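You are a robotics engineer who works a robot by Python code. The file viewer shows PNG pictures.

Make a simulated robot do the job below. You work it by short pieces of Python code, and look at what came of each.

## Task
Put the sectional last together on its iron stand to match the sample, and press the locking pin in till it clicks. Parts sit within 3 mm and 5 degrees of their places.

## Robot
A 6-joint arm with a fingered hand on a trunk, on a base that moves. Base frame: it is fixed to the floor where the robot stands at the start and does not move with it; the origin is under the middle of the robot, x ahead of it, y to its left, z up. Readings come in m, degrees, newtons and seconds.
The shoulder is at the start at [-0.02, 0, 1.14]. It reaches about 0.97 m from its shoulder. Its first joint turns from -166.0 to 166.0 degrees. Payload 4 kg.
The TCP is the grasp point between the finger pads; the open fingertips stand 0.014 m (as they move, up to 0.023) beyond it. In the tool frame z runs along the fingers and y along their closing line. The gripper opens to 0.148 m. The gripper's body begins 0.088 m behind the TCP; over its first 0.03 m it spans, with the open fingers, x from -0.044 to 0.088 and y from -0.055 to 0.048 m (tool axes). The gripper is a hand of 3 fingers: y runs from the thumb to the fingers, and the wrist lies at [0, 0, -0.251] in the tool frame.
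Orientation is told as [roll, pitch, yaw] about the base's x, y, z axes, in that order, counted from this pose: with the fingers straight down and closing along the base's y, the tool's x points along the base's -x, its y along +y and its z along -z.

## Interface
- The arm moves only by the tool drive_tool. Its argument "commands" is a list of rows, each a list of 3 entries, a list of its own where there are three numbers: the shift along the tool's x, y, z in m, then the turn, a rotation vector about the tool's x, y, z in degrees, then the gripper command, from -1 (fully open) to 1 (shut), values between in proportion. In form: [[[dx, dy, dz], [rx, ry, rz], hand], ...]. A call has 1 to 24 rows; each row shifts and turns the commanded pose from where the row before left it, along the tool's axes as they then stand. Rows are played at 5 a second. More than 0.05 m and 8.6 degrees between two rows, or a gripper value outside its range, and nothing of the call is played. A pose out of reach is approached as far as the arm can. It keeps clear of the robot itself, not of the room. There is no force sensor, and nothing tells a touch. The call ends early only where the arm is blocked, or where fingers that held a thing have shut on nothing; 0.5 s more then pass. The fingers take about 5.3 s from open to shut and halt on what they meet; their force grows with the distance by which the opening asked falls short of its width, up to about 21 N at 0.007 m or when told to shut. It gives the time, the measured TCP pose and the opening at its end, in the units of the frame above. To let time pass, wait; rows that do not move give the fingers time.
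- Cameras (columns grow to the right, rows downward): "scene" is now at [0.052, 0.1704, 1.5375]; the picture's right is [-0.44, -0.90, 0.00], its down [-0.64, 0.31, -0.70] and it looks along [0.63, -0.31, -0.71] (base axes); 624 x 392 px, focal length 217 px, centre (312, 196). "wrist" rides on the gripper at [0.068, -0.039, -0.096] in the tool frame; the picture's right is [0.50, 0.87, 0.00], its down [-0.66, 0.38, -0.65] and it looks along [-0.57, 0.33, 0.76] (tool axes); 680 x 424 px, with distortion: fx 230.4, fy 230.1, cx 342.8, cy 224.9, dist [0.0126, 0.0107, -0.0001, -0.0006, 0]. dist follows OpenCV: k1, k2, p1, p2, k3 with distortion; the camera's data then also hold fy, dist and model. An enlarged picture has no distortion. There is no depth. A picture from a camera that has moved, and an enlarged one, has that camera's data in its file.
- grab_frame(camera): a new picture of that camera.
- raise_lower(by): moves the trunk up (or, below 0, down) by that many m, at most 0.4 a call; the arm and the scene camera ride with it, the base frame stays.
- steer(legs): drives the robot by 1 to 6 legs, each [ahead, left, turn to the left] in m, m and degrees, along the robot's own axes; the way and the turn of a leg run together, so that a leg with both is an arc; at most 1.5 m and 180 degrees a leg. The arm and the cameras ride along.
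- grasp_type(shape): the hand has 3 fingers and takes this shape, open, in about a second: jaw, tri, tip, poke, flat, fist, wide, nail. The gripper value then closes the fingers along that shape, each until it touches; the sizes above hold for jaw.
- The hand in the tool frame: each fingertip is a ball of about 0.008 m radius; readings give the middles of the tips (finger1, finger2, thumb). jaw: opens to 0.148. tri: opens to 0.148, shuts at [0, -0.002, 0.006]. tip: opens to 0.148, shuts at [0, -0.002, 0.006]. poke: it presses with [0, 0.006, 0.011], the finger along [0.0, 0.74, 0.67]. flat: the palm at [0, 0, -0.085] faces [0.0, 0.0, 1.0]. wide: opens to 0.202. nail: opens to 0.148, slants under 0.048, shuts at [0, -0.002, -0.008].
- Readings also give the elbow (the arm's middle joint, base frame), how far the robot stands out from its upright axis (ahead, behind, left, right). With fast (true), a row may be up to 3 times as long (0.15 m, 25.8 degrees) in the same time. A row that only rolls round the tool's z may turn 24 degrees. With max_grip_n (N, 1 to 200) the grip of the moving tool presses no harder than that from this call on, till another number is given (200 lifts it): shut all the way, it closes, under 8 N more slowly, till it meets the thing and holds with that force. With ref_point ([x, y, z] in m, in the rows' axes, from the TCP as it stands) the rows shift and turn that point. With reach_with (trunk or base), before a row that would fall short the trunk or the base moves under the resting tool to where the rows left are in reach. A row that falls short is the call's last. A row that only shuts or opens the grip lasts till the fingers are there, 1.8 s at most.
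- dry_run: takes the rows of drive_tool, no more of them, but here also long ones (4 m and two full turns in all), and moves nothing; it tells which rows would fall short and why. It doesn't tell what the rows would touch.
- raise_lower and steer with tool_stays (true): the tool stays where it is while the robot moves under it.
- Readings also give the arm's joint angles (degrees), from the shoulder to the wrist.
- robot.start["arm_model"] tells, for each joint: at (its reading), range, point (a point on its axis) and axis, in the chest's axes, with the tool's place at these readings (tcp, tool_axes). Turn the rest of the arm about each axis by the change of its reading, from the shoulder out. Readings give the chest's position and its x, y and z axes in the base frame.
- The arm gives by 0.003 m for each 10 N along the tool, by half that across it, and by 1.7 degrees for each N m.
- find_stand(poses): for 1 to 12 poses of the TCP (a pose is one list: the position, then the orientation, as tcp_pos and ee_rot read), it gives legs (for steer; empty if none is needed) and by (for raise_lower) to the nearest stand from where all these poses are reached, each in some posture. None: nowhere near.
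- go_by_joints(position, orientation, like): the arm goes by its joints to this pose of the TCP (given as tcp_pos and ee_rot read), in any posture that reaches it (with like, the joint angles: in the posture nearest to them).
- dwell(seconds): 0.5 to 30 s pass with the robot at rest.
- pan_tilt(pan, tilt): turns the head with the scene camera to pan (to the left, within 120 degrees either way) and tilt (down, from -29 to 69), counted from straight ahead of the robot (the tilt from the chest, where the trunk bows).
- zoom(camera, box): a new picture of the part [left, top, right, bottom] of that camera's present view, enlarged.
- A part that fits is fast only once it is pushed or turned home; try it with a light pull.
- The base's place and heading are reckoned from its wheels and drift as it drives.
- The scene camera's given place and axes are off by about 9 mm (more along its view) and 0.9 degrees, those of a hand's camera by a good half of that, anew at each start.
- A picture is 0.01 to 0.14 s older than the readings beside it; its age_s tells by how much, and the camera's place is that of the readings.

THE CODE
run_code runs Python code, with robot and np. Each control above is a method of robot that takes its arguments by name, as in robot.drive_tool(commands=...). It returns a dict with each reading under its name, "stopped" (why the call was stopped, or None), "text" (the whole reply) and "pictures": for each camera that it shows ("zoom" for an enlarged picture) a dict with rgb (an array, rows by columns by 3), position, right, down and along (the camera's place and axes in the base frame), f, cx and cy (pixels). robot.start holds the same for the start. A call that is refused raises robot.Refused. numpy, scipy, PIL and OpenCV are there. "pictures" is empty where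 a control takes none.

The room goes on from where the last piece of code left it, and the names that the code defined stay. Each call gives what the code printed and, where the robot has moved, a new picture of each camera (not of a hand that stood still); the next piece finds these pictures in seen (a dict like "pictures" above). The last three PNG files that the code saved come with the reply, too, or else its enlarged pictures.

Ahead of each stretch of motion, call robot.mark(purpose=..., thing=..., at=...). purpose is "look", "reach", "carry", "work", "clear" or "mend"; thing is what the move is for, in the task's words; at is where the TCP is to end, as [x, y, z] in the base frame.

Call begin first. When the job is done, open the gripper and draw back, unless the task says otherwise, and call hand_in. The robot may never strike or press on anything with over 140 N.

Request:
begin()

```text
The code runs in /workdir/runs/start0.
clock: 0.0
tcp_pos: [0.2517, -0.3285, 1.1172]
ee_rot: [0.0, -0.1, 0.0]
opening: 0.148
shape: jaw
fingertips: [[0.072, 0.041, 0.006], [-0.0707, 0.0408, 0.0058], [-0.0004, -0.0823, 0.0063]]
joint angles: [53.5, 6.4, 0.0, 108.3, 6.2, 61.4, -146.3]
elbow: [0.0681, -0.0632, 1.4993]
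trunk travel left (down, up): [-0.288, 0.029]
robot x, y, heading: [0.0011, -0.001, -0.1]
stands out: [0.335, 0.267, 0.359, 0.42]
chest position: [-0.0502, 0.0005, 1.1434]
chest axes: [[0.9932, 0.0, -0.1168], [0.0, 1.0, 0.0], [0.1168, 0.0, 0.9932]]
head pan, tilt: [-26.1, 45.4]
at 0 s; pictures: scene, wrist
```

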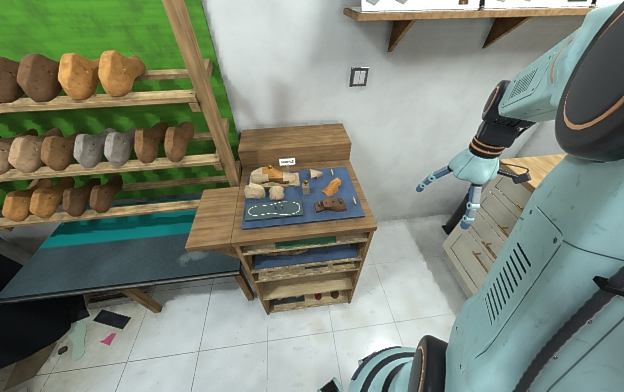

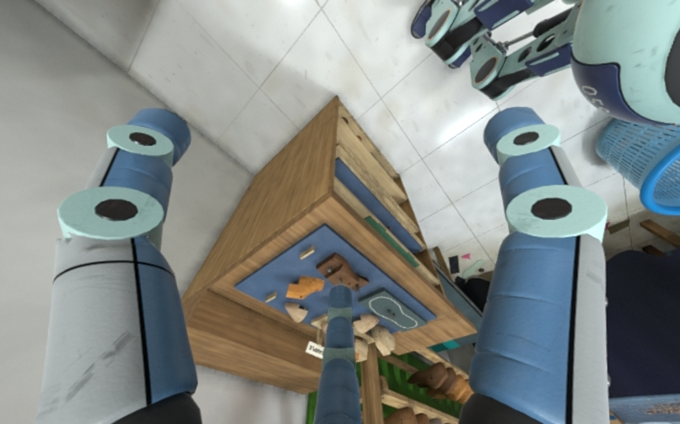

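```python
import numpy as np
from PIL import Image
print(robot.start.keys())
print(robot.start['arm_model'])
for k,v in robot.start['pictures'].items(): print(k,{a:b for a,b in v.items() if a!='rgb'})
z=robot.zoom(camera='scene',box=[235,145,375,235])
p=z['pictures']['zoom']; print(p['rgb'].shape,{a:b for a,b in p.items() if a!='rgb'})
z=robot.zoom(camera='scene',box=[240,155,320,205])
z=robot.zoom(camera='scene',box=[290,165,370,220])
```

```text
dict_keys(['stopped', 'text', 'clock', 'tcp_pos', 'ee_rot', 'opening', 'shape', 'fingertips', 'joint angles', 'elbow', 'trunk travel left (down, up)', 'robot x, y, heading', 'stands out', 'chest position', 'chest axes', 'head pan, tilt', 'pictures', 'arm_model'])
{'at': [53.53, 6.41, 0.0, 108.28, 6.19, 61.41, -146.33], 'range': [[-164.0, 164.0], [-84.0, 118.0], [0.0, 0.0], [2.0, 147.0], [-164.0, 164.0], [-115.0, 115.0], [-172.0, 172.0]], 'point': [[0.03, 0.0, -0.1675], [0.03, 0.0, 0.0], [0.0375, -0.0101, 0.1116], [0.0773, -0.064, 0.3678], [0.1465, -0.1576, 0.3562], [0.2734, -0.3293, 0.258], [0.2816, -0.3293, 0.1885]], 'axis': [[0.0, 0.0, -1.0], [0.8042, 0.5944, 0.0], [0.0, 0.0, 0.0], [0.8042, 0.5944, 0.0], [0.5401, -0.7306, -0.4178], [0.8262, 0.5547, 0.0979], [0.1177, 0.0, -0.993]], 'slides': [False, False, False, False, False, False, False], 'tcp': [0.3029, -0.3293, 0.009], 'tool_axes': [[-0.993, -0.0004, -0.1177], [-0.0004, 1.0, -0.0001], [0.1177, 0.0, -0.993]]}
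scene {'position': array([0.052 , 0.1704, 1.5375]), 'right': array([-0.4407, -0.8977,  0.    ]), 'down': array([-0.6396,  0.314 , -0.7017]), 'along': array([ 0.6299, -0.3092, -0.7125]), 'f': 216.8, 'cx': 312.0, 'cy': 196.0, 'age_s': 0.099}
wrist {'position': array([ 0.1852, -0.3674,  1.2139]), 'right': array([-0.5003,  0.8658, -0.002 ]), 'down': array([0.6539, 0.3794, 0.6546]), 'along': array([ 0.5675,  0.3262, -0.7559]), 'f': 230.4, 'cx': 342.8, 'cy': 224.9, 'fy': 230.1, 'dist': array([ 0.0126,  0.0107, -0.0001, -0.0006,  0.    ]), 'model': 'radial', 'age_s': 0.124}
(392, 624, 3) {'position': array([0.052 , 0.1704, 1.5375]), 'right': array([-0.4407, -0.8977,  0.    ]), 'down': array([-0.6396,  0.314 , -0.7017]), 'along': array([ 0.6299, -0.3092, -0.7125]), 'f': 944.4, 'cx': 342.5, 'cy': 222.1, 'age_s': 0.099}
at 0 s; pictures: 002_zoom.png, 003_zoom.png, 004_zoom.png
```

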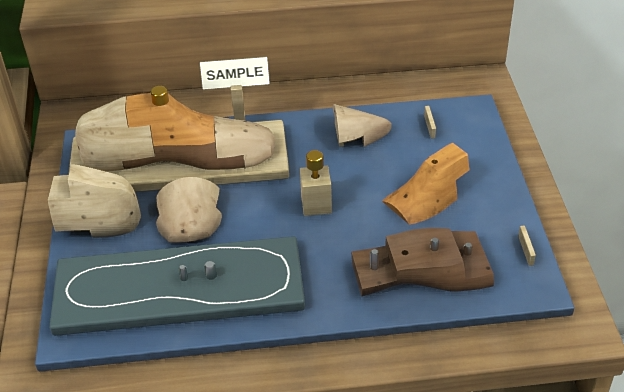

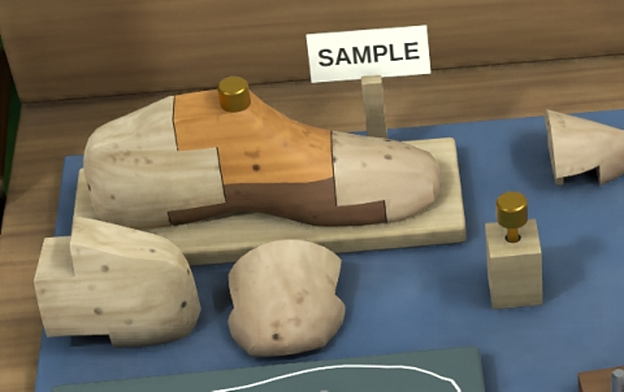

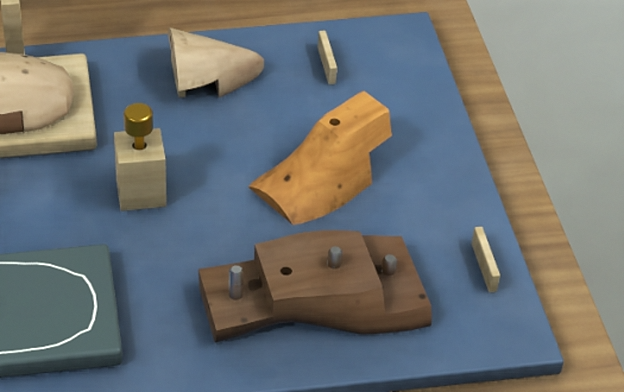

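```python
def Z(cam,box,name=None):
    z=robot.zoom(camera=cam,box=[float(b) for b in box])['pictures']['zoom']
    if name: Image.fromarray(z['rgb']).save(name)
    return z
S0={}
S0['sole']=Z('scene',[310,190,355,218])
S0['stand']=Z('scene',[243,192,308,227])
S0['heel']=Z('scene',[242,176,290,206])
S0['toe2']=Z('scene',[303,163,338,185])
S0['inst']=Z('scene',[314,174,350,198])
S0['samp']=Z('scene',[246,160,304,192])
def mont(ims,name,cols=2,scale=1):
    ims=[i['rgb'] if isinstance(i,dict) else i for i in ims]
    h=max(i.shape[0] for i in ims); w=max(i.shape[1] for i in ims)
    rows=(len(ims)+cols-1)//cols
    M=np.zeros((rows*h,cols*w,3),np.uint8)
    for k,i in enumerate(ims):
        M[(k//cols)*h:(k//cols)*h+i.shape[0],(k%cols)*w:(k%cols)*w+i.shape[1]]=i
    im=Image.fromarray(M)
    if scale!=1: im=im.resize((int(im.width*scale),int(im.height*scale)),Image.LANCZOS)
    im.save(name)
mont(list(S0.values()),'m1.png')
W0={}
W0['a']=Z('wrist',[230,220,440,360])
W0['b']=Z('wrist',[270,240,380,310])
W0['c']=Z('wrist',[340,285,440,360])
W0['d']=Z('wrist',[250,270,340,335])
mont(list(W0.values()),'m2.png')
for k,v in {**S0,**W0}.items(): print(k,v['rgb'].shape,v['f'],v['cx'],v['cy'])
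```

```text
sole (392, 624, 3) 3006.8 27.7 85.1
stand (392, 624, 3) 2081.6 662.4 66.4
heel (392, 624, 3) 2818.9 910.0 261.0
toe2 (392, 624, 3) 3469.4 176.0 548.0
inst (392, 624, 3) 3469.4 -8.0 356.0
samp (392, 624, 3) 2332.9 710.1 411.2
a (423, 680, 3) 699.3 363.1 14.9
b (423, 680, 3) 1394.4 447.1 -91.7
c (423, 680, 3) 1308.4 72.4 -340.9
d (423, 680, 3) 1504.0 650.6 -294.2
at 0 s; pictures: m1.png, m2.png
```

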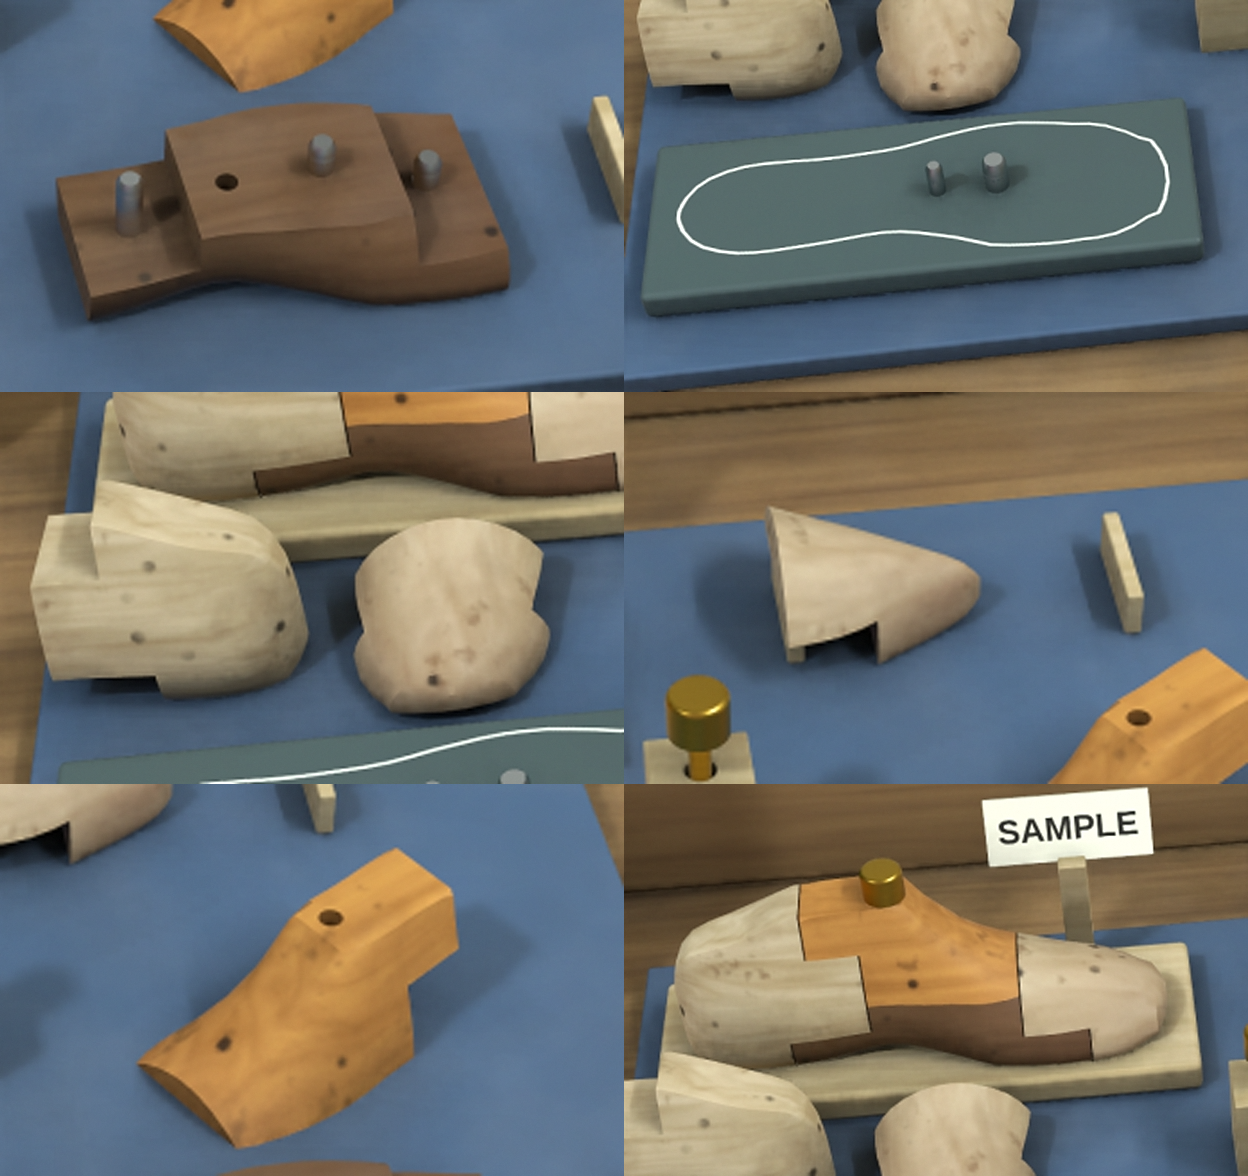

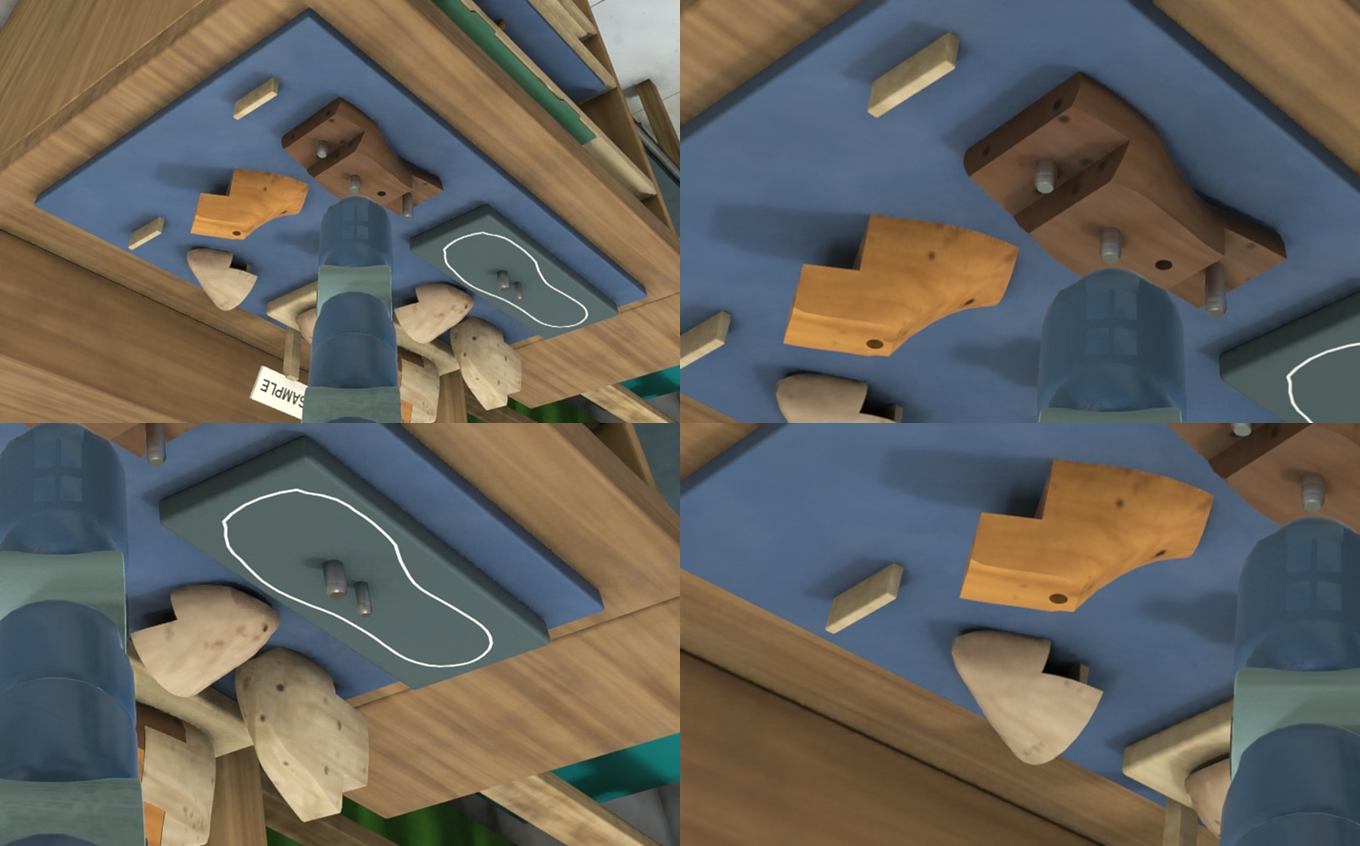

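```python
import cv2
from scipy.spatial.transform import Rotation as Rot
from scipy.optimize import least_squares
np.set_printoptions(precision=4,suppress=True,linewidth=150)
def ray(p,u,v):
    if p.get('dist') is not None and np.any(p['dist']):
        K=np.array([[p['f'],0,p['cx']],[0,p.get('fy',p['f']),p['cy']],[0,0,1]])
        x,y=cv2.undistortPoints(np.array([[[u,v]]],float),K,np.array(p['dist']))[0,0]
    else:
        x=(u-p['cx'])/p['f']; y=(v-p['cy'])/p.get('fy',p['f'])
    d=np.array(p['right'])*x+np.array(p['down'])*y+np.array(p['along'])
    return np.array(p['position']),d/np.linalg.norm(d)
def tri(obs):
    A=np.zeros((3,3));b=np.zeros(3);rs=[ray(*o) for o in obs]
    for o,d in rs:
        M=np.eye(3)-np.outer(d,d);A+=M;b+=M@o
    X=np.linalg.solve(A,b)
    return X,[float(np.linalg.norm(np.cross(X-o,d))) for o,d in rs]
def onz(p,u,v,z):
    o,d=ray(p,u,v);return o+d*(z-o[2])/d[2]
print('sole hole',tri([(S0['sole'],226,181),(W0['b'],483,265)]))
print('inst hole',tri([(S0['inst'],330,133),(W0['b'],195,344)]))
print('big peg',tri([(S0['stand'],369,158),(W0['c'],338,171)]))
print('small peg',tri([(S0['stand'],309,165),(W0['c'],365,190)]))
print('sole long peg',tri([(S0['sole'],129,178),(W0['b'],536,310)]))
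print('sole toe peg',tri([(S0['sole'],429,156),(W0['b'],365,186)]))
Sall=Z('scene',[235,145,375,235])
print('mat near right',tri([(Sall,573,310),(W0['a'],310,9)]))
print('mat far right',tri([(Sall,505,95),(W0['a'],35,203)]))
print('mat near left',tri([(Sall,37,364),(W0['a'],646,299)]))
for n,(u,v) in dict(a=(231,243),b=(377,227),c=(187,248),d=(204,190),e=(240,131),f=(343,123)).items():
    print(n,onz(robot.start['pictures']['scene'],u,v,0.80))
```

```text
sole hole (array([ 0.5527, -0.138 ,  0.9096]), [0.0038298393085760087, 0.0038298393085761475])
inst hole (array([ 0.6341, -0.2157,  0.9234]), [0.0032503746081475045, 0.0032503746081474316])
big peg (array([0.6181, 0.0261, 0.9093]), [0.0039437251185016975, 0.00394372511850165])
small peg (array([0.6266, 0.049 , 0.9084]), [0.004364248257142192, 0.004364248257142252])
sole long peg (array([ 0.5603, -0.1107,  0.9157]), [0.0033823236451635385, 0.003382323645163591])
sole toe peg (array([ 0.5365, -0.196 ,  0.9075]), [0.003334176041784376, 0.003334176041784581])
mat near right (array([ 0.447, -0.254,  0.878]), [0.002298348175222741, 0.0022983481752230123])
mat far right (array([ 0.7166, -0.3549,  0.8977]), [0.0015293621918550289, 0.0015293621918549267])
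mat near left (array([0.604 , 0.192 , 0.8801]), [0.006590117912459922, 0.00659011791246004])
a [0.6115 0.2508 0.8   ]
b [ 0.4207 -0.3136  0.8   ]
c [0.6637 0.4079 0.8   ]
d [0.9747 0.308  0.8   ]
e [1.4738 0.0159 0.8   ]
f [ 1.2634 -0.671   0.8   ]
at 0 s; pictures: 015_zoom.png
```

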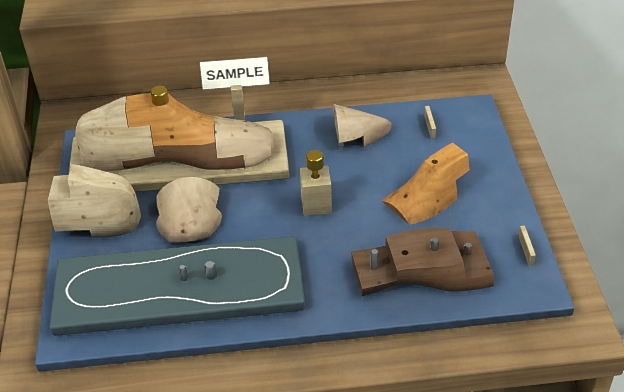

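```python
import pickle,time
V={}
last=robot.start
def mosaic(cam,box,zoomf=6):
    W,H,f0=(624,392,216.8) if cam=='scene' else (680,424,230.4)
    tw,th=W/zoomf,H/zoomf
    l,t,r,b=box
    nx=max(1,int(np.ceil((r-l-4)/(tw-6))));ny=max(1,int(np.ceil((b-t-4)/(th-6))))
    xs=np.linspace(l,r-tw,nx) if nx>1 else [(l+r-tw)/2]
    ys=np.linspace(t,b-th,ny) if ny>1 else [(t+b-th)/2]
    tiles=[]
    for y in ys:
        for x in xs:
            x=min(max(x,0),W-tw);y=min(max(y,0),H-th)
            tiles.append(Z(cam,[x,y,x+tw,y+th]))
    F=f0*zoomf
    x0=min((0-p['cx'])/p['f'] for p in tiles);x1=max((p['rgb'].shape[1]-p['cx'])/p['f'] for p in tiles)
    y0=min((0-p['cy'])/p['f'] for p in tiles);y1=max((p['rgb'].shape[0]-p['cy'])/p['f'] for p in tiles)
    w=int((x1-x0)*F);h=int((y1-y0)*F);cx=-x0*F;cy=-y0*F
    acc=np.zeros((h,w,3),np.float32);ws=np.zeros((h,w),np.float32)
    for p in tiles:
        s=F/p['f']
        M=np.array([[s,0,(0.5-p['cx'])*s+cx],[0,s,(0.5-p['cy'])*s+cy]])
        m=np.zeros(p['rgb'].shape[:2],np.float32);m[2:-2,2:-2]=1
        mw=cv2.warpAffine(m,M,(w,h))
        acc+=cv2.warpAffine(p['rgb'].astype(np.float32),M,(w,h),flags=cv2.INTER_CUBIC,borderMode=cv2.BORDER_REPLICATE)*mw[...,None];ws+=mw
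    rgb=np.clip(acc/np.maximum(ws,1e-6)[...,None],0,255).astype(np.uint8)
    p=tiles[0]
    return dict(rgb=rgb,f=F,cx=cx,cy=cy,position=p['position'],right=p['right'],down=p['down'],along=p['along'],cam=cam,
                tcp=np.array(last['tcp_pos']),rot=np.array(last['ee_rot']),read={k:v for k,v in last.items() if k not in('pictures','text')})
def save(p,name,box=None,s=1):
    im=Image.fromarray(p['rgb'] if isinstance(p,dict) else p)
    if box: im=im.crop(box)
    if s!=1: im=im.resize((int(im.width*s),int(im.height*s)),Image.LANCZOS)
    im.save(name)
t0=time.time()
V['s0']=mosaic('scene',[225,140,385,245])
V['w0']=mosaic('wrist',[225,215,445,370])
print(time.time()-t0,V['s0']['rgb'].shape,V['w0']['rgb'].shape)
save(V['s0'],'s0.png');save(V['w0'],'w0.png')
sc=robot.start['pictures']['scene']
for n,(u,v) in dict(a=(231,243),b=(377,227),c=(187,248),d=(204,190)).items():
    print(n,onz(sc,u,v,0.87))
for n,(u,v,z) in dict(heel=(95,200,0.91),toe=(188,208,0.9),pin=(315,155,0.94),toe2=(360,125,0.9),sample=(160,92,0.96),sign=(235,72,0.97)).items():
    print(n,onz(Sall,u,v,z))
print(robot.find_stand(poses=[[0.73,0.10,0.91,0,0,-110],[0.73,0.10,1.0,0,0,60],[0.55,-0.15,0.89,0,0,-110],[0.63,-0.2,0.9,0,0,60],[0.62,0.04,0.9,0,0,-110]]))
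Z('scene',[280,280,460,392],'base.png')
```

```text
11.60321855545044 (630, 959, 3) (926, 1320, 3)
a [0.5584 0.2432 0.87  ]
b [ 0.3857 -0.2677  0.87  ]
c [0.6057 0.3854 0.87  ]
d [0.8871 0.2949 0.87  ]
heel [0.7374 0.0971 0.91  ]
toe [0.6981 0.0187 0.9   ]
pin [ 0.6725 -0.1049  0.94  ]
toe2 [ 0.7364 -0.1861  0.9   ]
sample [0.8052 0.0026 0.96  ]
sign [ 0.7902 -0.0722  0.97  ]
{'stopped': None, 'text': 'legs: [[0.225, 0.075, 0.0]]\nby: 0.0', 'legs': [[0.225, 0.075, 0.0]], 'by': 0.0, 'pictures': {}}
at 0 s; pictures: scene, wrist, s0.png, w0.png, base.png
```

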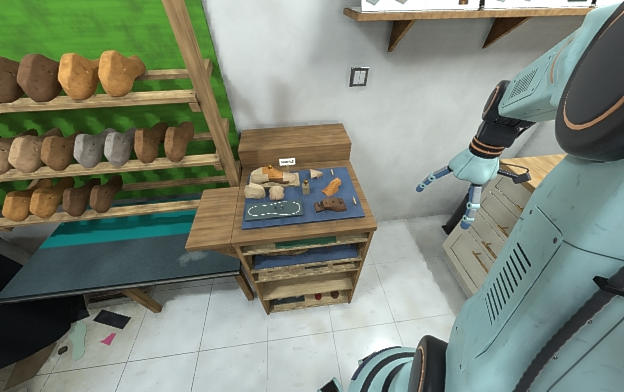

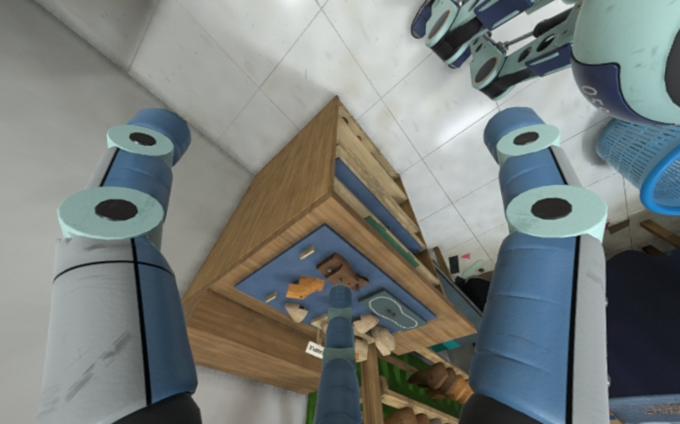

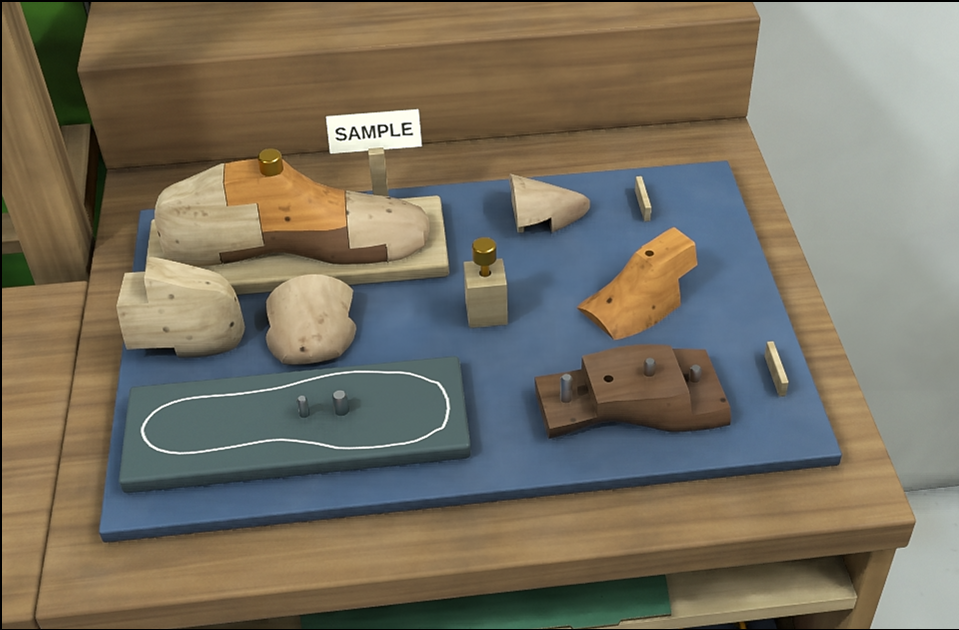

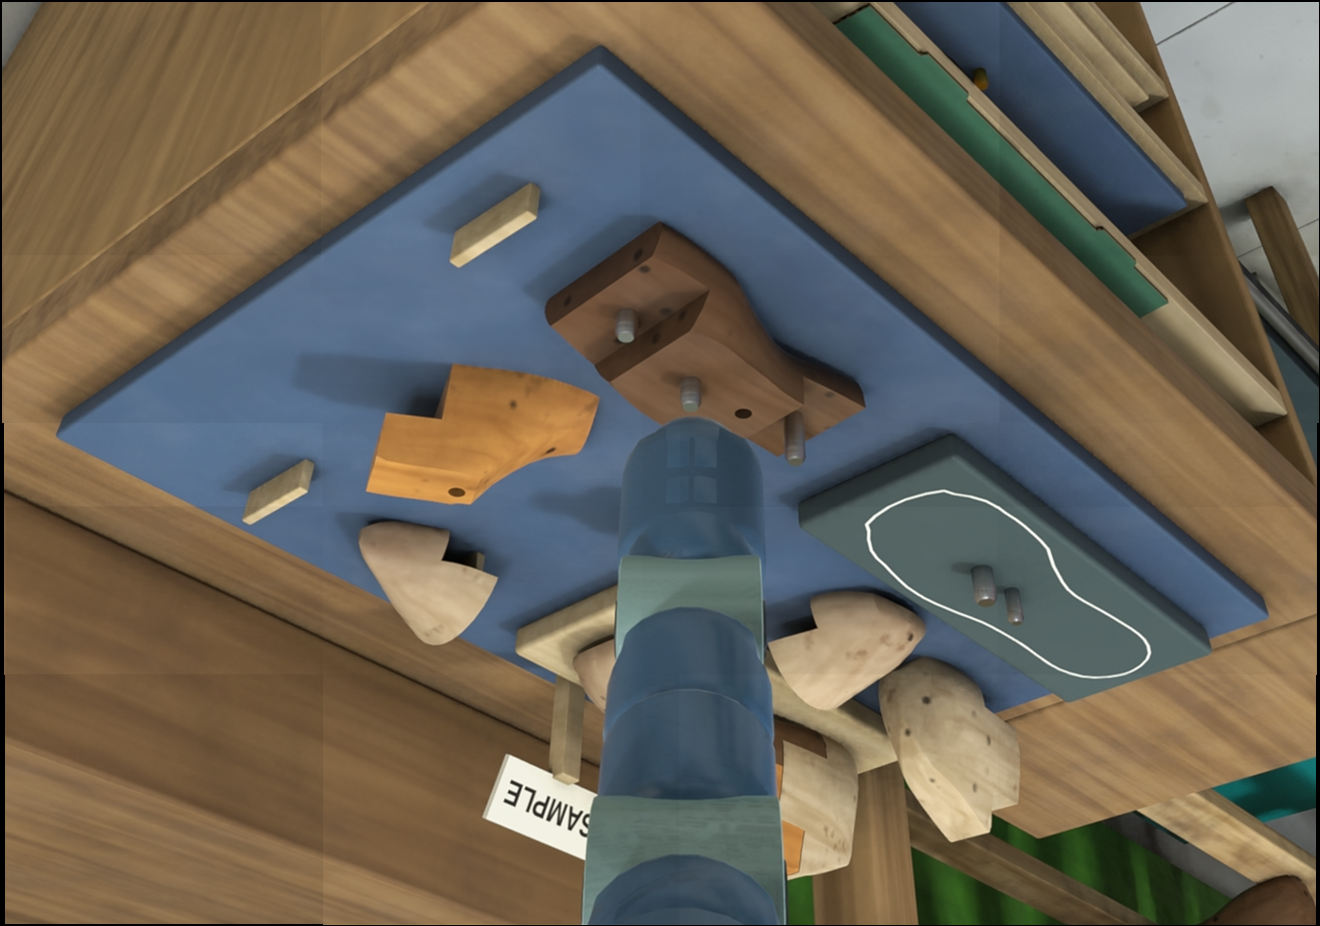

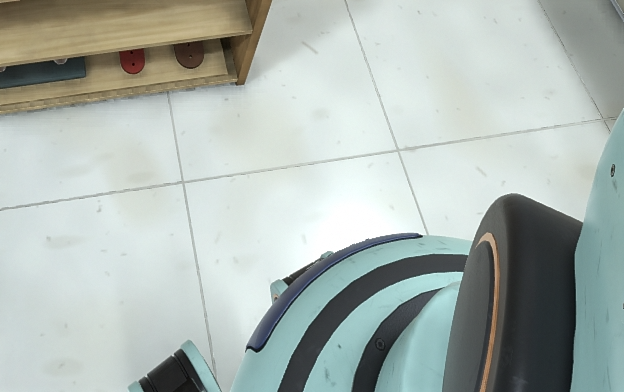

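```python
a=Z('wrist',[380,0,680,187]);b=Z('scene',[200,200,504,391])
mont([a,b],'m1.png')
wr=robot.start['pictures']['wrist']
print('cab foot R',onz(sc,350,304,0),onz(wr,337,96,0),'L',onz(sc,268,315,0))
print('wheel',onz(wr,415,32,0.05),onz(sc,333,378,0.1))
am=robot.start['arm_model']
def fk(q,chest_p,chest_ax):
    T=np.eye(4)
    for i in range(7):
        ax=np.array(am['axis'][i]);
        if np.linalg.norm(ax)<.1: continue
        R=Rot.from_rotvec(ax/np.linalg.norm(ax)*np.radians(q[i]-am['at'][i])).as_matrix()
        p=np.array(am['point'][i]);M=np.eye(4);M[:3,:3]=R;M[:3,3]=p-R@p;T=T@M
    E=np.eye(4);E[:3,:3]=np.array(am['tool_axes']).T;E[:3,3]=am['tcp']
    C=np.eye(4);C[:3,:3]=np.array(chest_ax).T;C[:3,3]=chest_p
    return C@T@E
R0=np.diag([-1.,1,-1])
def Rm(rpy): return Rot.from_euler('xyz',rpy,degrees=True).as_matrix()@R0
def rpy(R): return Rot.from_matrix(R@R0.T).as_euler('xyz',degrees=True)
print(fk(am['at'],last['chest position'],last['chest axes']))
for P in ([[0.737,0.097,0.91,0,0,-110]],[[0.737,0.097,0.99,0,0,-110]],[[0.70,0.02,0.9,0,0,-110]],[[0.62,0.04,0.9,0,0,-110]],[[0.66,0.0,0.9,0,0,-110]],[[0.6725,-0.105,1.0,0,0,-110]]):
    print(P,robot.find_stand(poses=P)['text'].replace('\n',' '))
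pts=np.array(am['point']);print(np.linalg.norm(pts[3]-pts[1]),np.linalg.norm(pts[5]-pts[3]),np.linalg.norm(np.array(am['tcp'])-pts[5]))
```

```text
cab foot R [ 0.3908 -0.2786  0.    ] [ 0.4186 -0.2664  0.    ] L [0.5678 0.2339 0.    ]
wheel [ 0.0716 -0.1155  0.05  ] [0.1075 0.024  0.1   ]
[[-1.     -0.0004  0.0009  0.2517]
 [-0.0004  1.      0.     -0.3288]
 [-0.0009 -0.0001 -1.      1.117 ]
 [ 0.      0.      0.      1.    ]]
[[0.737, 0.097, 0.91, 0, 0, -110]] legs: [[0.225, 0.075, 0.0]] by: 0.0
[[0.737, 0.097, 0.99, 0, 0, -110]] legs: [[0.225, 0.075, 0.0]] by: 0.0
[[0.7, 0.02, 0.9, 0, 0, -110]] legs: [[0.15, 0.0, 0.0]] by: 0.0
[[0.62, 0.04, 0.9, 0, 0, -110]] legs: [[0.075, 0.0, 0.0]] by: 0.0
[[0.66, 0.0, 0.9, 0, 0, -110]] legs: [[0.15, 0.0, 0.0]] by: 0.0
[[0.6725, -0.105, 1.0, 0, 0, -110]] legs: [[0.15, 0.0, 0.0]] by: 0.0
0.3763112142894495 0.3477000719010567 0.25074140065015194
at 0 s; pictures: scene, wrist, m1.png
```

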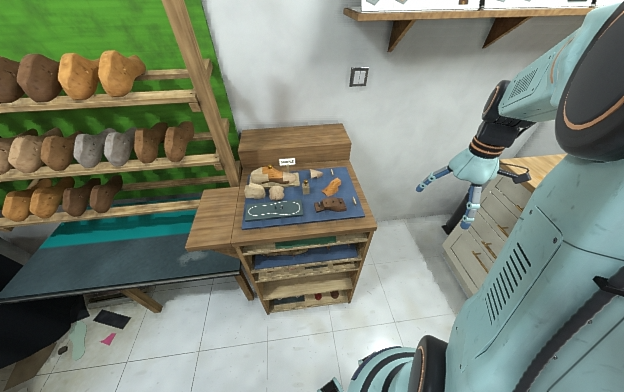

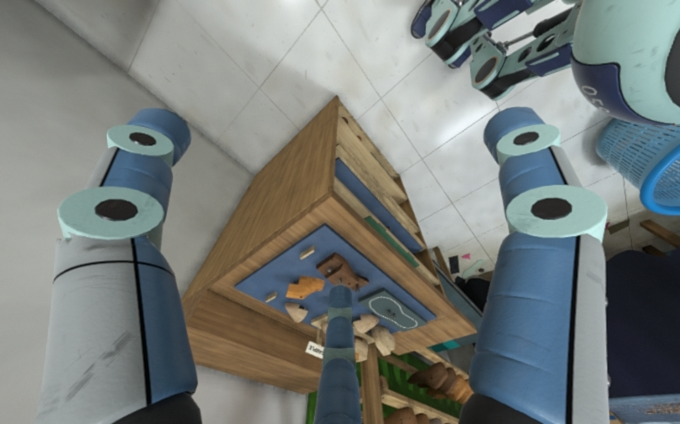

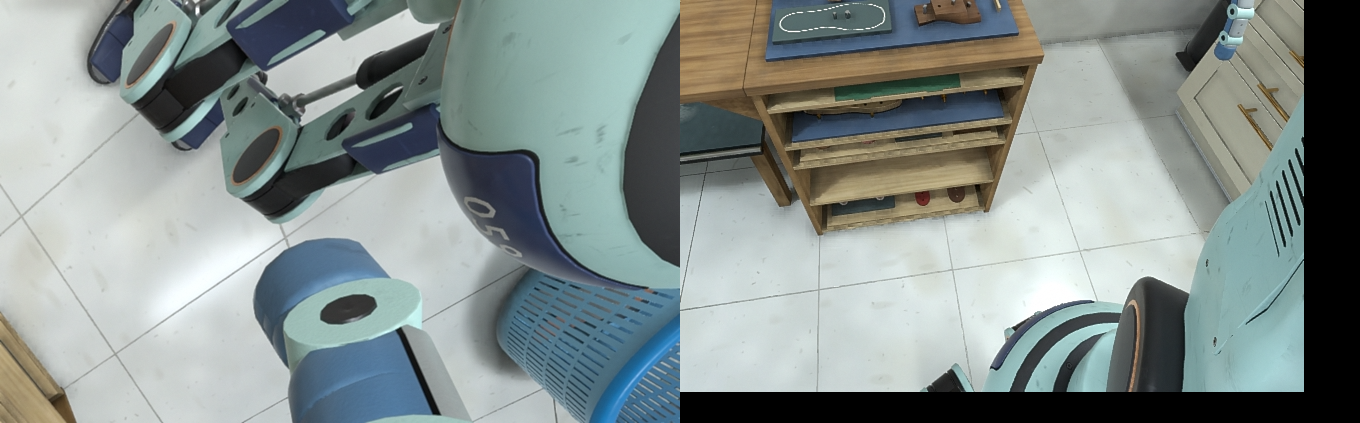

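```python
robot.mark(purpose='reach',thing='sole section of the last (stepping up to the bench)',at=[0.467,-0.228,1.117])
last=robot.steer(legs=[[0.215,0.10,0]])
print(last['text'])
```

```text
clock: 2.1
tcp_pos: [0.4694, -0.2274, 1.1168]
ee_rot: [0.0, 0.0, 0.3]
opening: 0.148
shape: jaw
fingertips: [[0.072, 0.041, 0.006], [-0.0707, 0.0408, 0.0058], [-0.0004, -0.0823, 0.0063]]
joint angles: [53.5, 6.4, 0.0, 108.3, 6.2, 61.4, -146.3]
elbow: [0.2861, 0.035, 1.4972]
trunk travel left (down, up): [-0.288, 0.029]
robot x, y, heading: [0.2128, 0.1016, 0.3]
stands out: [0.335, 0.267, 0.359, 0.42]
chest position: [0.1656, 0.0992, 1.1444]
chest axes: [[0.9931, 0.0042, -0.1171], [-0.0042, 1.0, -0.0002], [0.1171, 0.0007, 0.9931]]
head pan, tilt: [-26.1, 45.4]
at 2 s; pictures: scene, wrist
```

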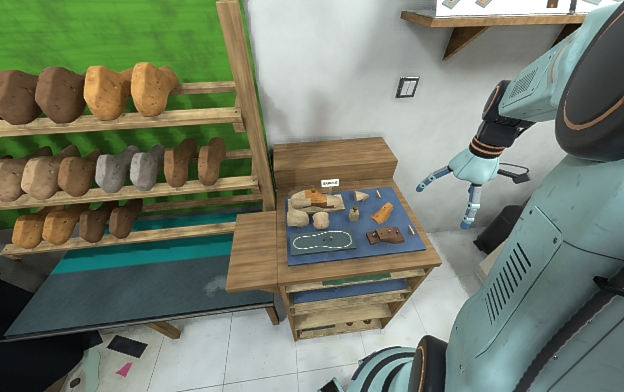

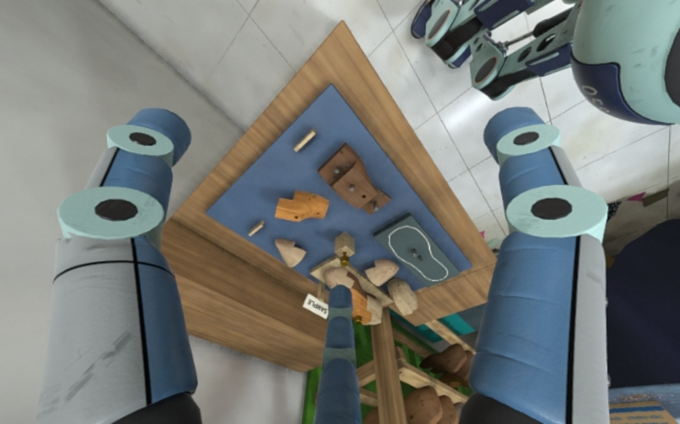

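```python
V['s1']=mosaic('scene',[275,172,445,280])
V['w1']=mosaic('wrist',[200,78,480,335])
save(V['s1'],'s1.png',s=1.5);save(V['w1'],'w1.png')
print(V['s1']['rgb'].shape,V['w1']['rgb'].shape)
```

```text
(648, 1019, 3) (1537, 1677, 3)
at 2 s; pictures: s1.png, w1.png
```

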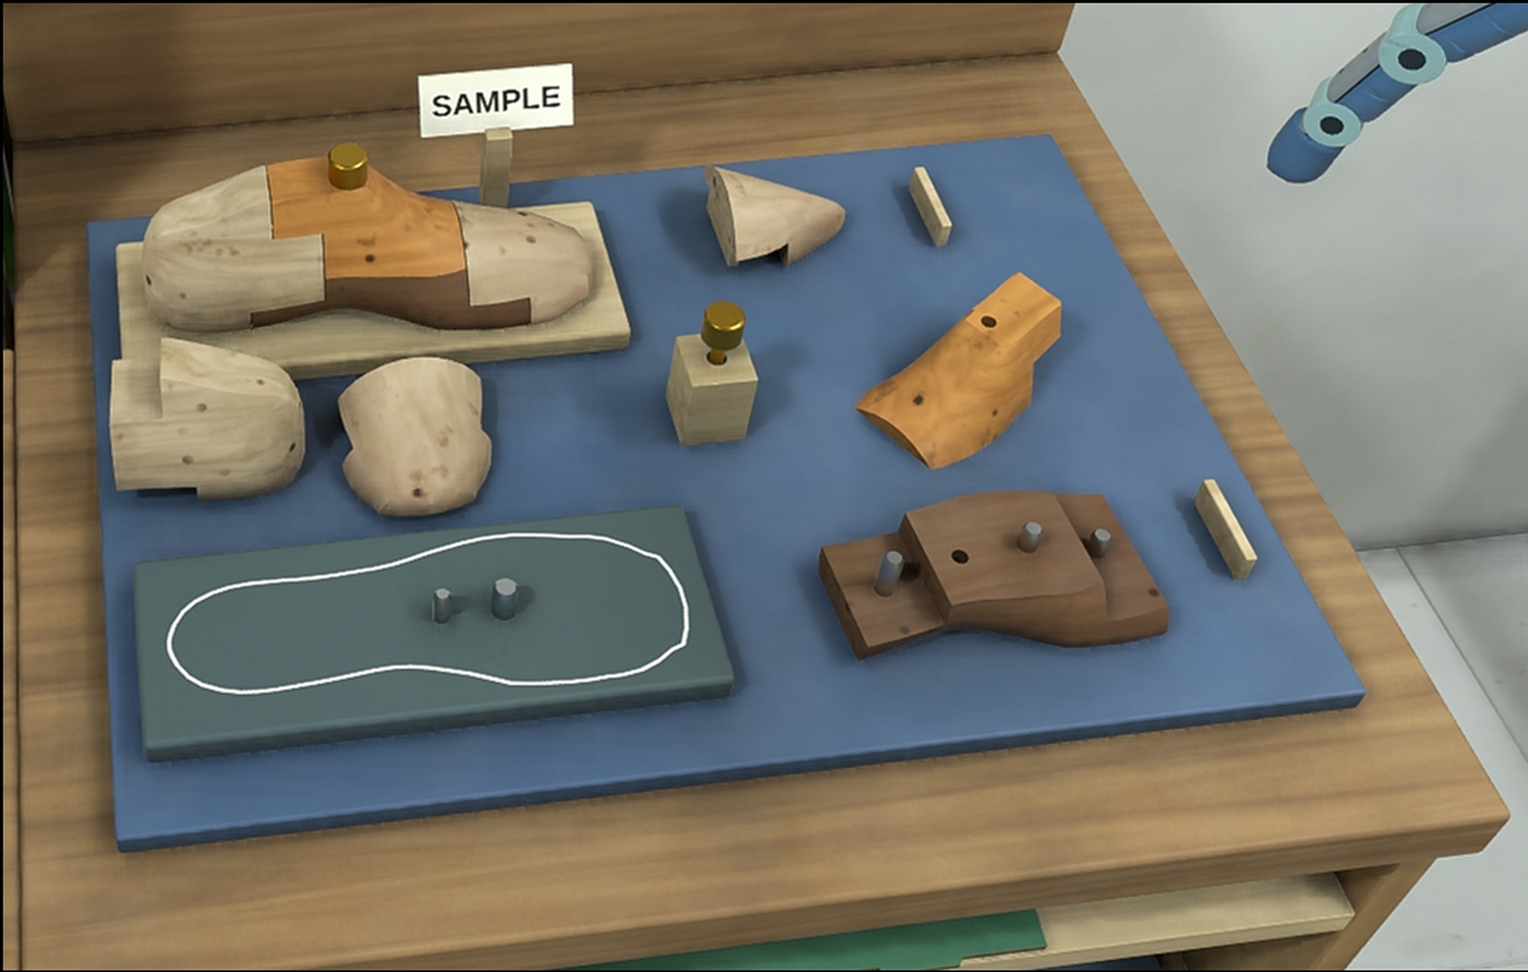

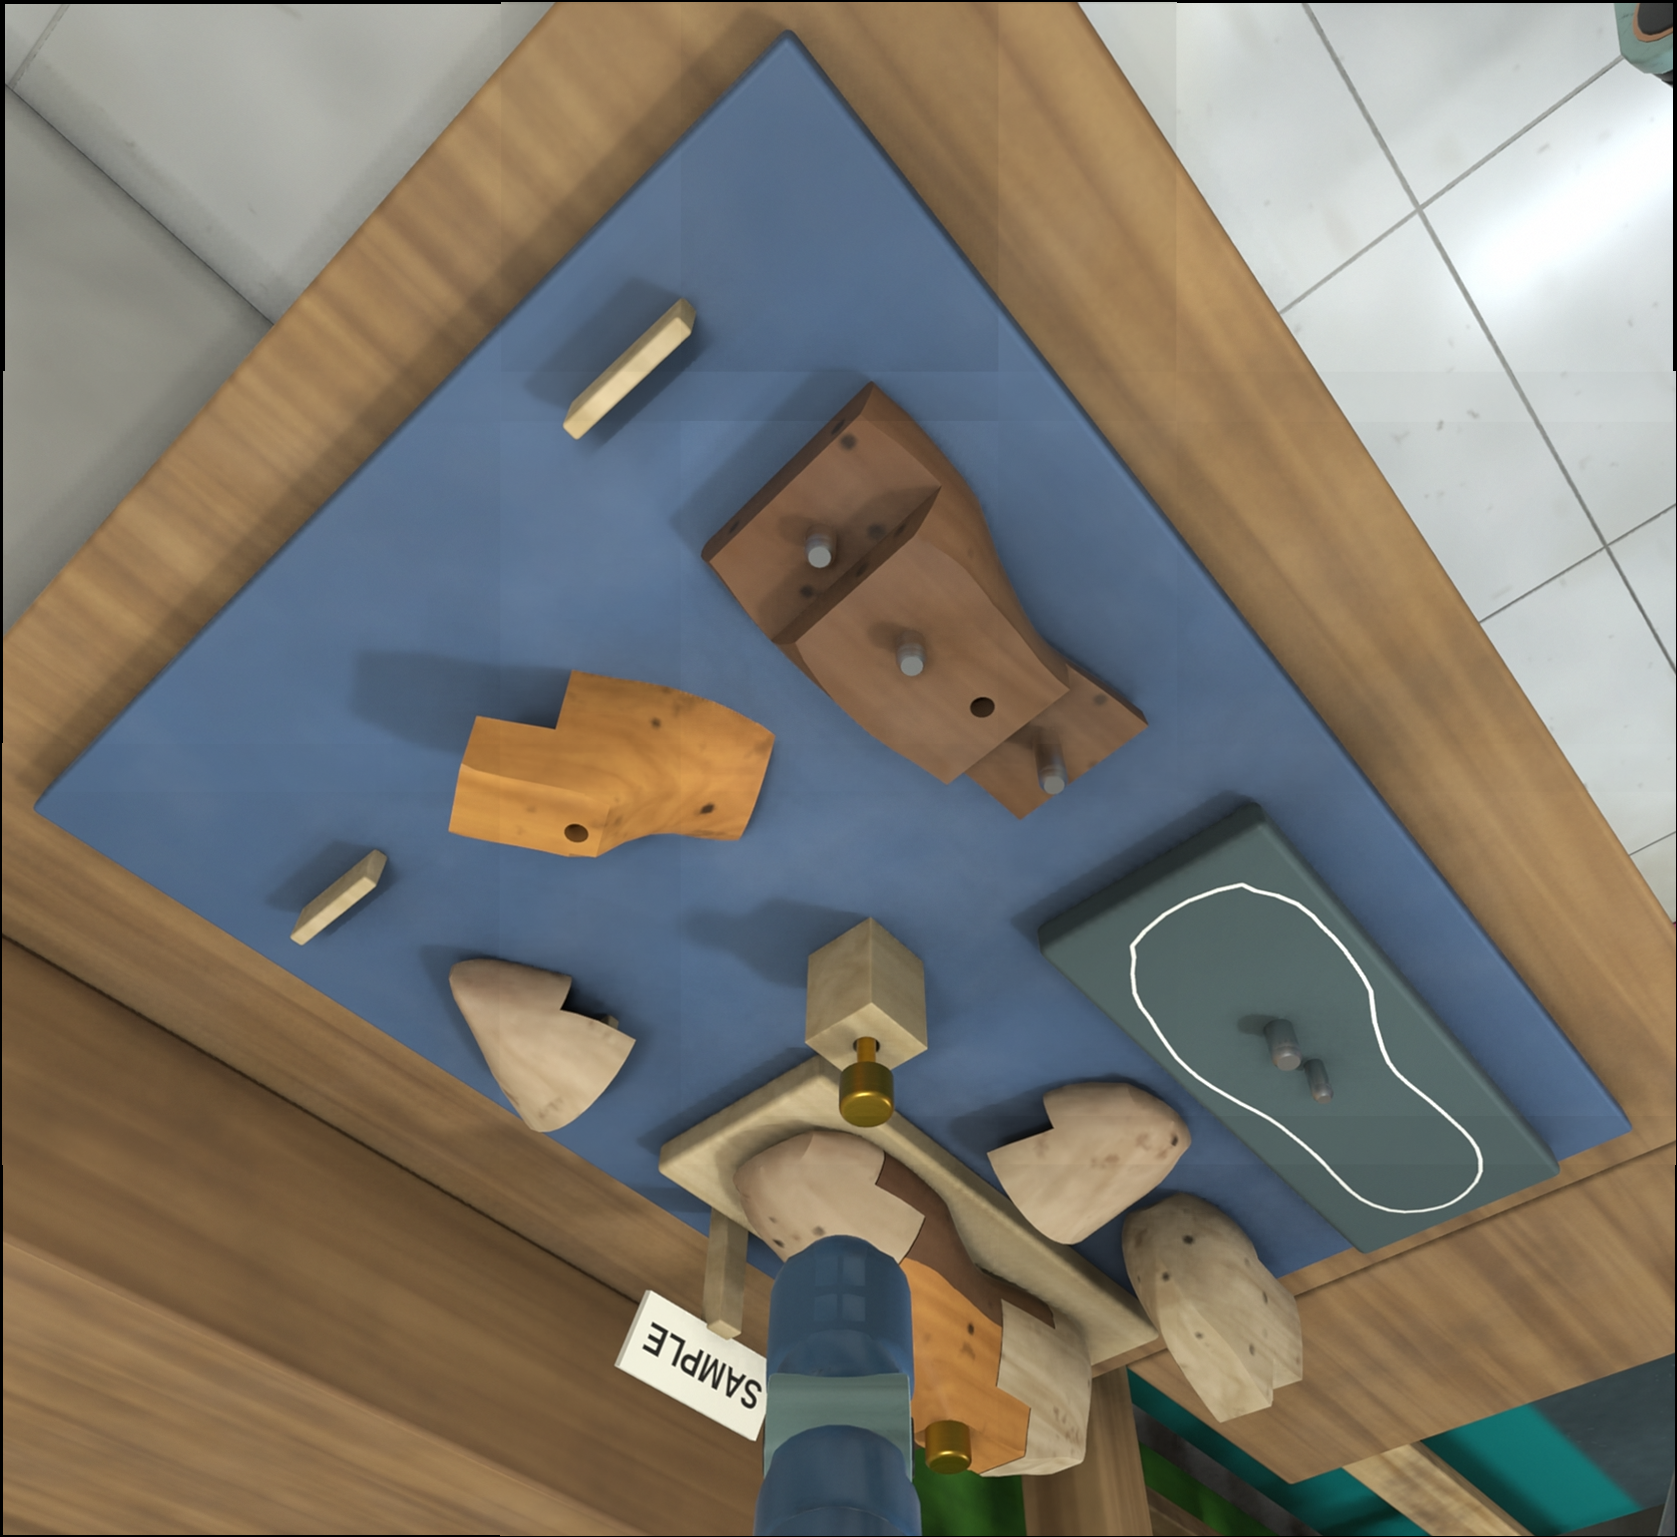

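```python
from PIL import ImageDraw
OBS={}
def add(name,**kw):
    for v,uv in kw.items():
        if uv is None: OBS.get(name,{}).pop(v,None)
        else: OBS.setdefault(name,{})[v]=np.array(uv,float)
def a4(name,s0,s1,w0,w1):
    add(name,s0=s0,s1=None if s1 is None else ((s1[0]+.5)/1.5-.5,(s1[1]+.5)/1.5-.5),w0=w0,w1=w1)
a4('S_hole',(608,379),(960,556),(743,413),(982,707))
a4('S_pH',(566,377),(893,558),(796,459),(1053,785))
a4('S_pI',(650,362),(1032,529),(690,405),(911,665))
a4('S_pT',(696,368),(1102,536),(625,335),(819,556))
a4('S_hR',(548,429),(865,648),(864,406),(1148,724))
a4('S_hL',(535,377),(822,548),None,(1021,820))
a4('S_mR',(597,402),(953,604),(803,405),(1068,688))
a4('S_mL',(582,356),(906,513),None,(948,784))
a4('S_fR',(691,413),(1109,617),(708,291),(941,487))
a4('S_knot',(723,399),(1153,593),(644,269),(848,441))
a4('I_hole',(649,253),(989,321),(456,492),(576,832))
a4('I_knot',(609,301),(918,400),(550,451),(708,808))
a4('I_fL',(614,338),(932,467),(599,397),(775,736))
a4('I_fR',(579,307),(857,408),None,None)
a4('I_tR',(674,227),(1020,272),(367,491),(449,831))
a4('I_tL',(695,243),(1060,300),(376,459),(461,765))
a4('I_oL',(697,263),(1060,334),(386,413),(476,716))
a4('I_bL',(680,304),(1030,403),(453,364),(572,670))
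a4('I_iL',(679,277),(1033,364),(441,418),(556,728))
a4('T_knot',(303,349),(417,492),(914,633),(1174,1139))
a4('T_bL',None,None,(768,644),(988,1153))
a4('T_iL',None,None,(817,627),(1053,1128))
a4('B_big',(339,394),(505,585),(986,599),(1289,1061))
a4('B_small',(302,398),(441,594),(1017,620),(1325,1096))
a4('P_top',(484,244),(724,315),None,(866,1108))
a4('H_k1',(170,296),(202,407),(988,781),(1251,1350))
a4('H_k2',(163,328),(187,459),(988,741),(1267,1298))
a4('H_k3',(231,324),None,(925,700),(1188,1239))
a4('M_pin',(270,155),(347,153),None,(948,1459))
a4('M_knot',(287,218),(370,258),None,(970,1328))
a4('M_c1',(386,245),(529,298),None,(876,1184))
a4('M_c2',(349,248),(470,305),None,(924,1216))
a4('sign_TR',(419,109),(571,64),(487,819),(619,1367))
a4('sign_TL',(326,116),(419,76),None,(757,1440))
a4('mat_FR',(728,161),(1050,135),(57,435),(35,808))
a4('mat_NL',(100,534),(117,840),(1267,616),(1631,1128))
a4('mat_NR',(840,457),(1364,691),(600,63),(789,40))
a4('box_NR',(506,288),(757,379),None,(871,1003))
a4('box_NL',(466,290),(688,384),None,(927,1047))
def crops(view,names=None,r=14,s=6,fn='c.png',cols=8,extra=None):
    names=[n for n in (names or OBS) if view in OBS[n]]
    ims=[]
    for n in names:
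        u,v=OBS[n][view]
        M=np.array([[s,0,-(u-r)*s],[0,s,-(v-r)*s]],float)
        c=cv2.warpAffine(V[view]['rgb'],M,(2*r*s,2*r*s),flags=cv2.INTER_CUBIC)
        lo,hi=np.percentile(c,1),np.percentile(c,99.5);c=np.clip((c-lo*.7)/(hi-lo*.7+1)*235,0,255).astype(np.uint8)
        im=Image.fromarray(c);d=ImageDraw.Draw(im);m=r*s
        for a,b in((-12,-3),(3,12)):
            d.line([m+a,m,m+b,m],fill=(255,0,0));d.line([m,m+a,m,m+b],fill=(255,0,0))
        d.text((2,2),n,fill=(255,255,0));d.rectangle([0,0,2*m-1,2*m-1],outline=(0,0,0))
        ims.append(np.array(im))
    mont(ims,fn,cols=cols)
crops('s1',fn='c1.png');crops('w1',fn='c2.png',r=21,s=4)
```

```text
at 2 s; pictures: c1.png, c2.png
```

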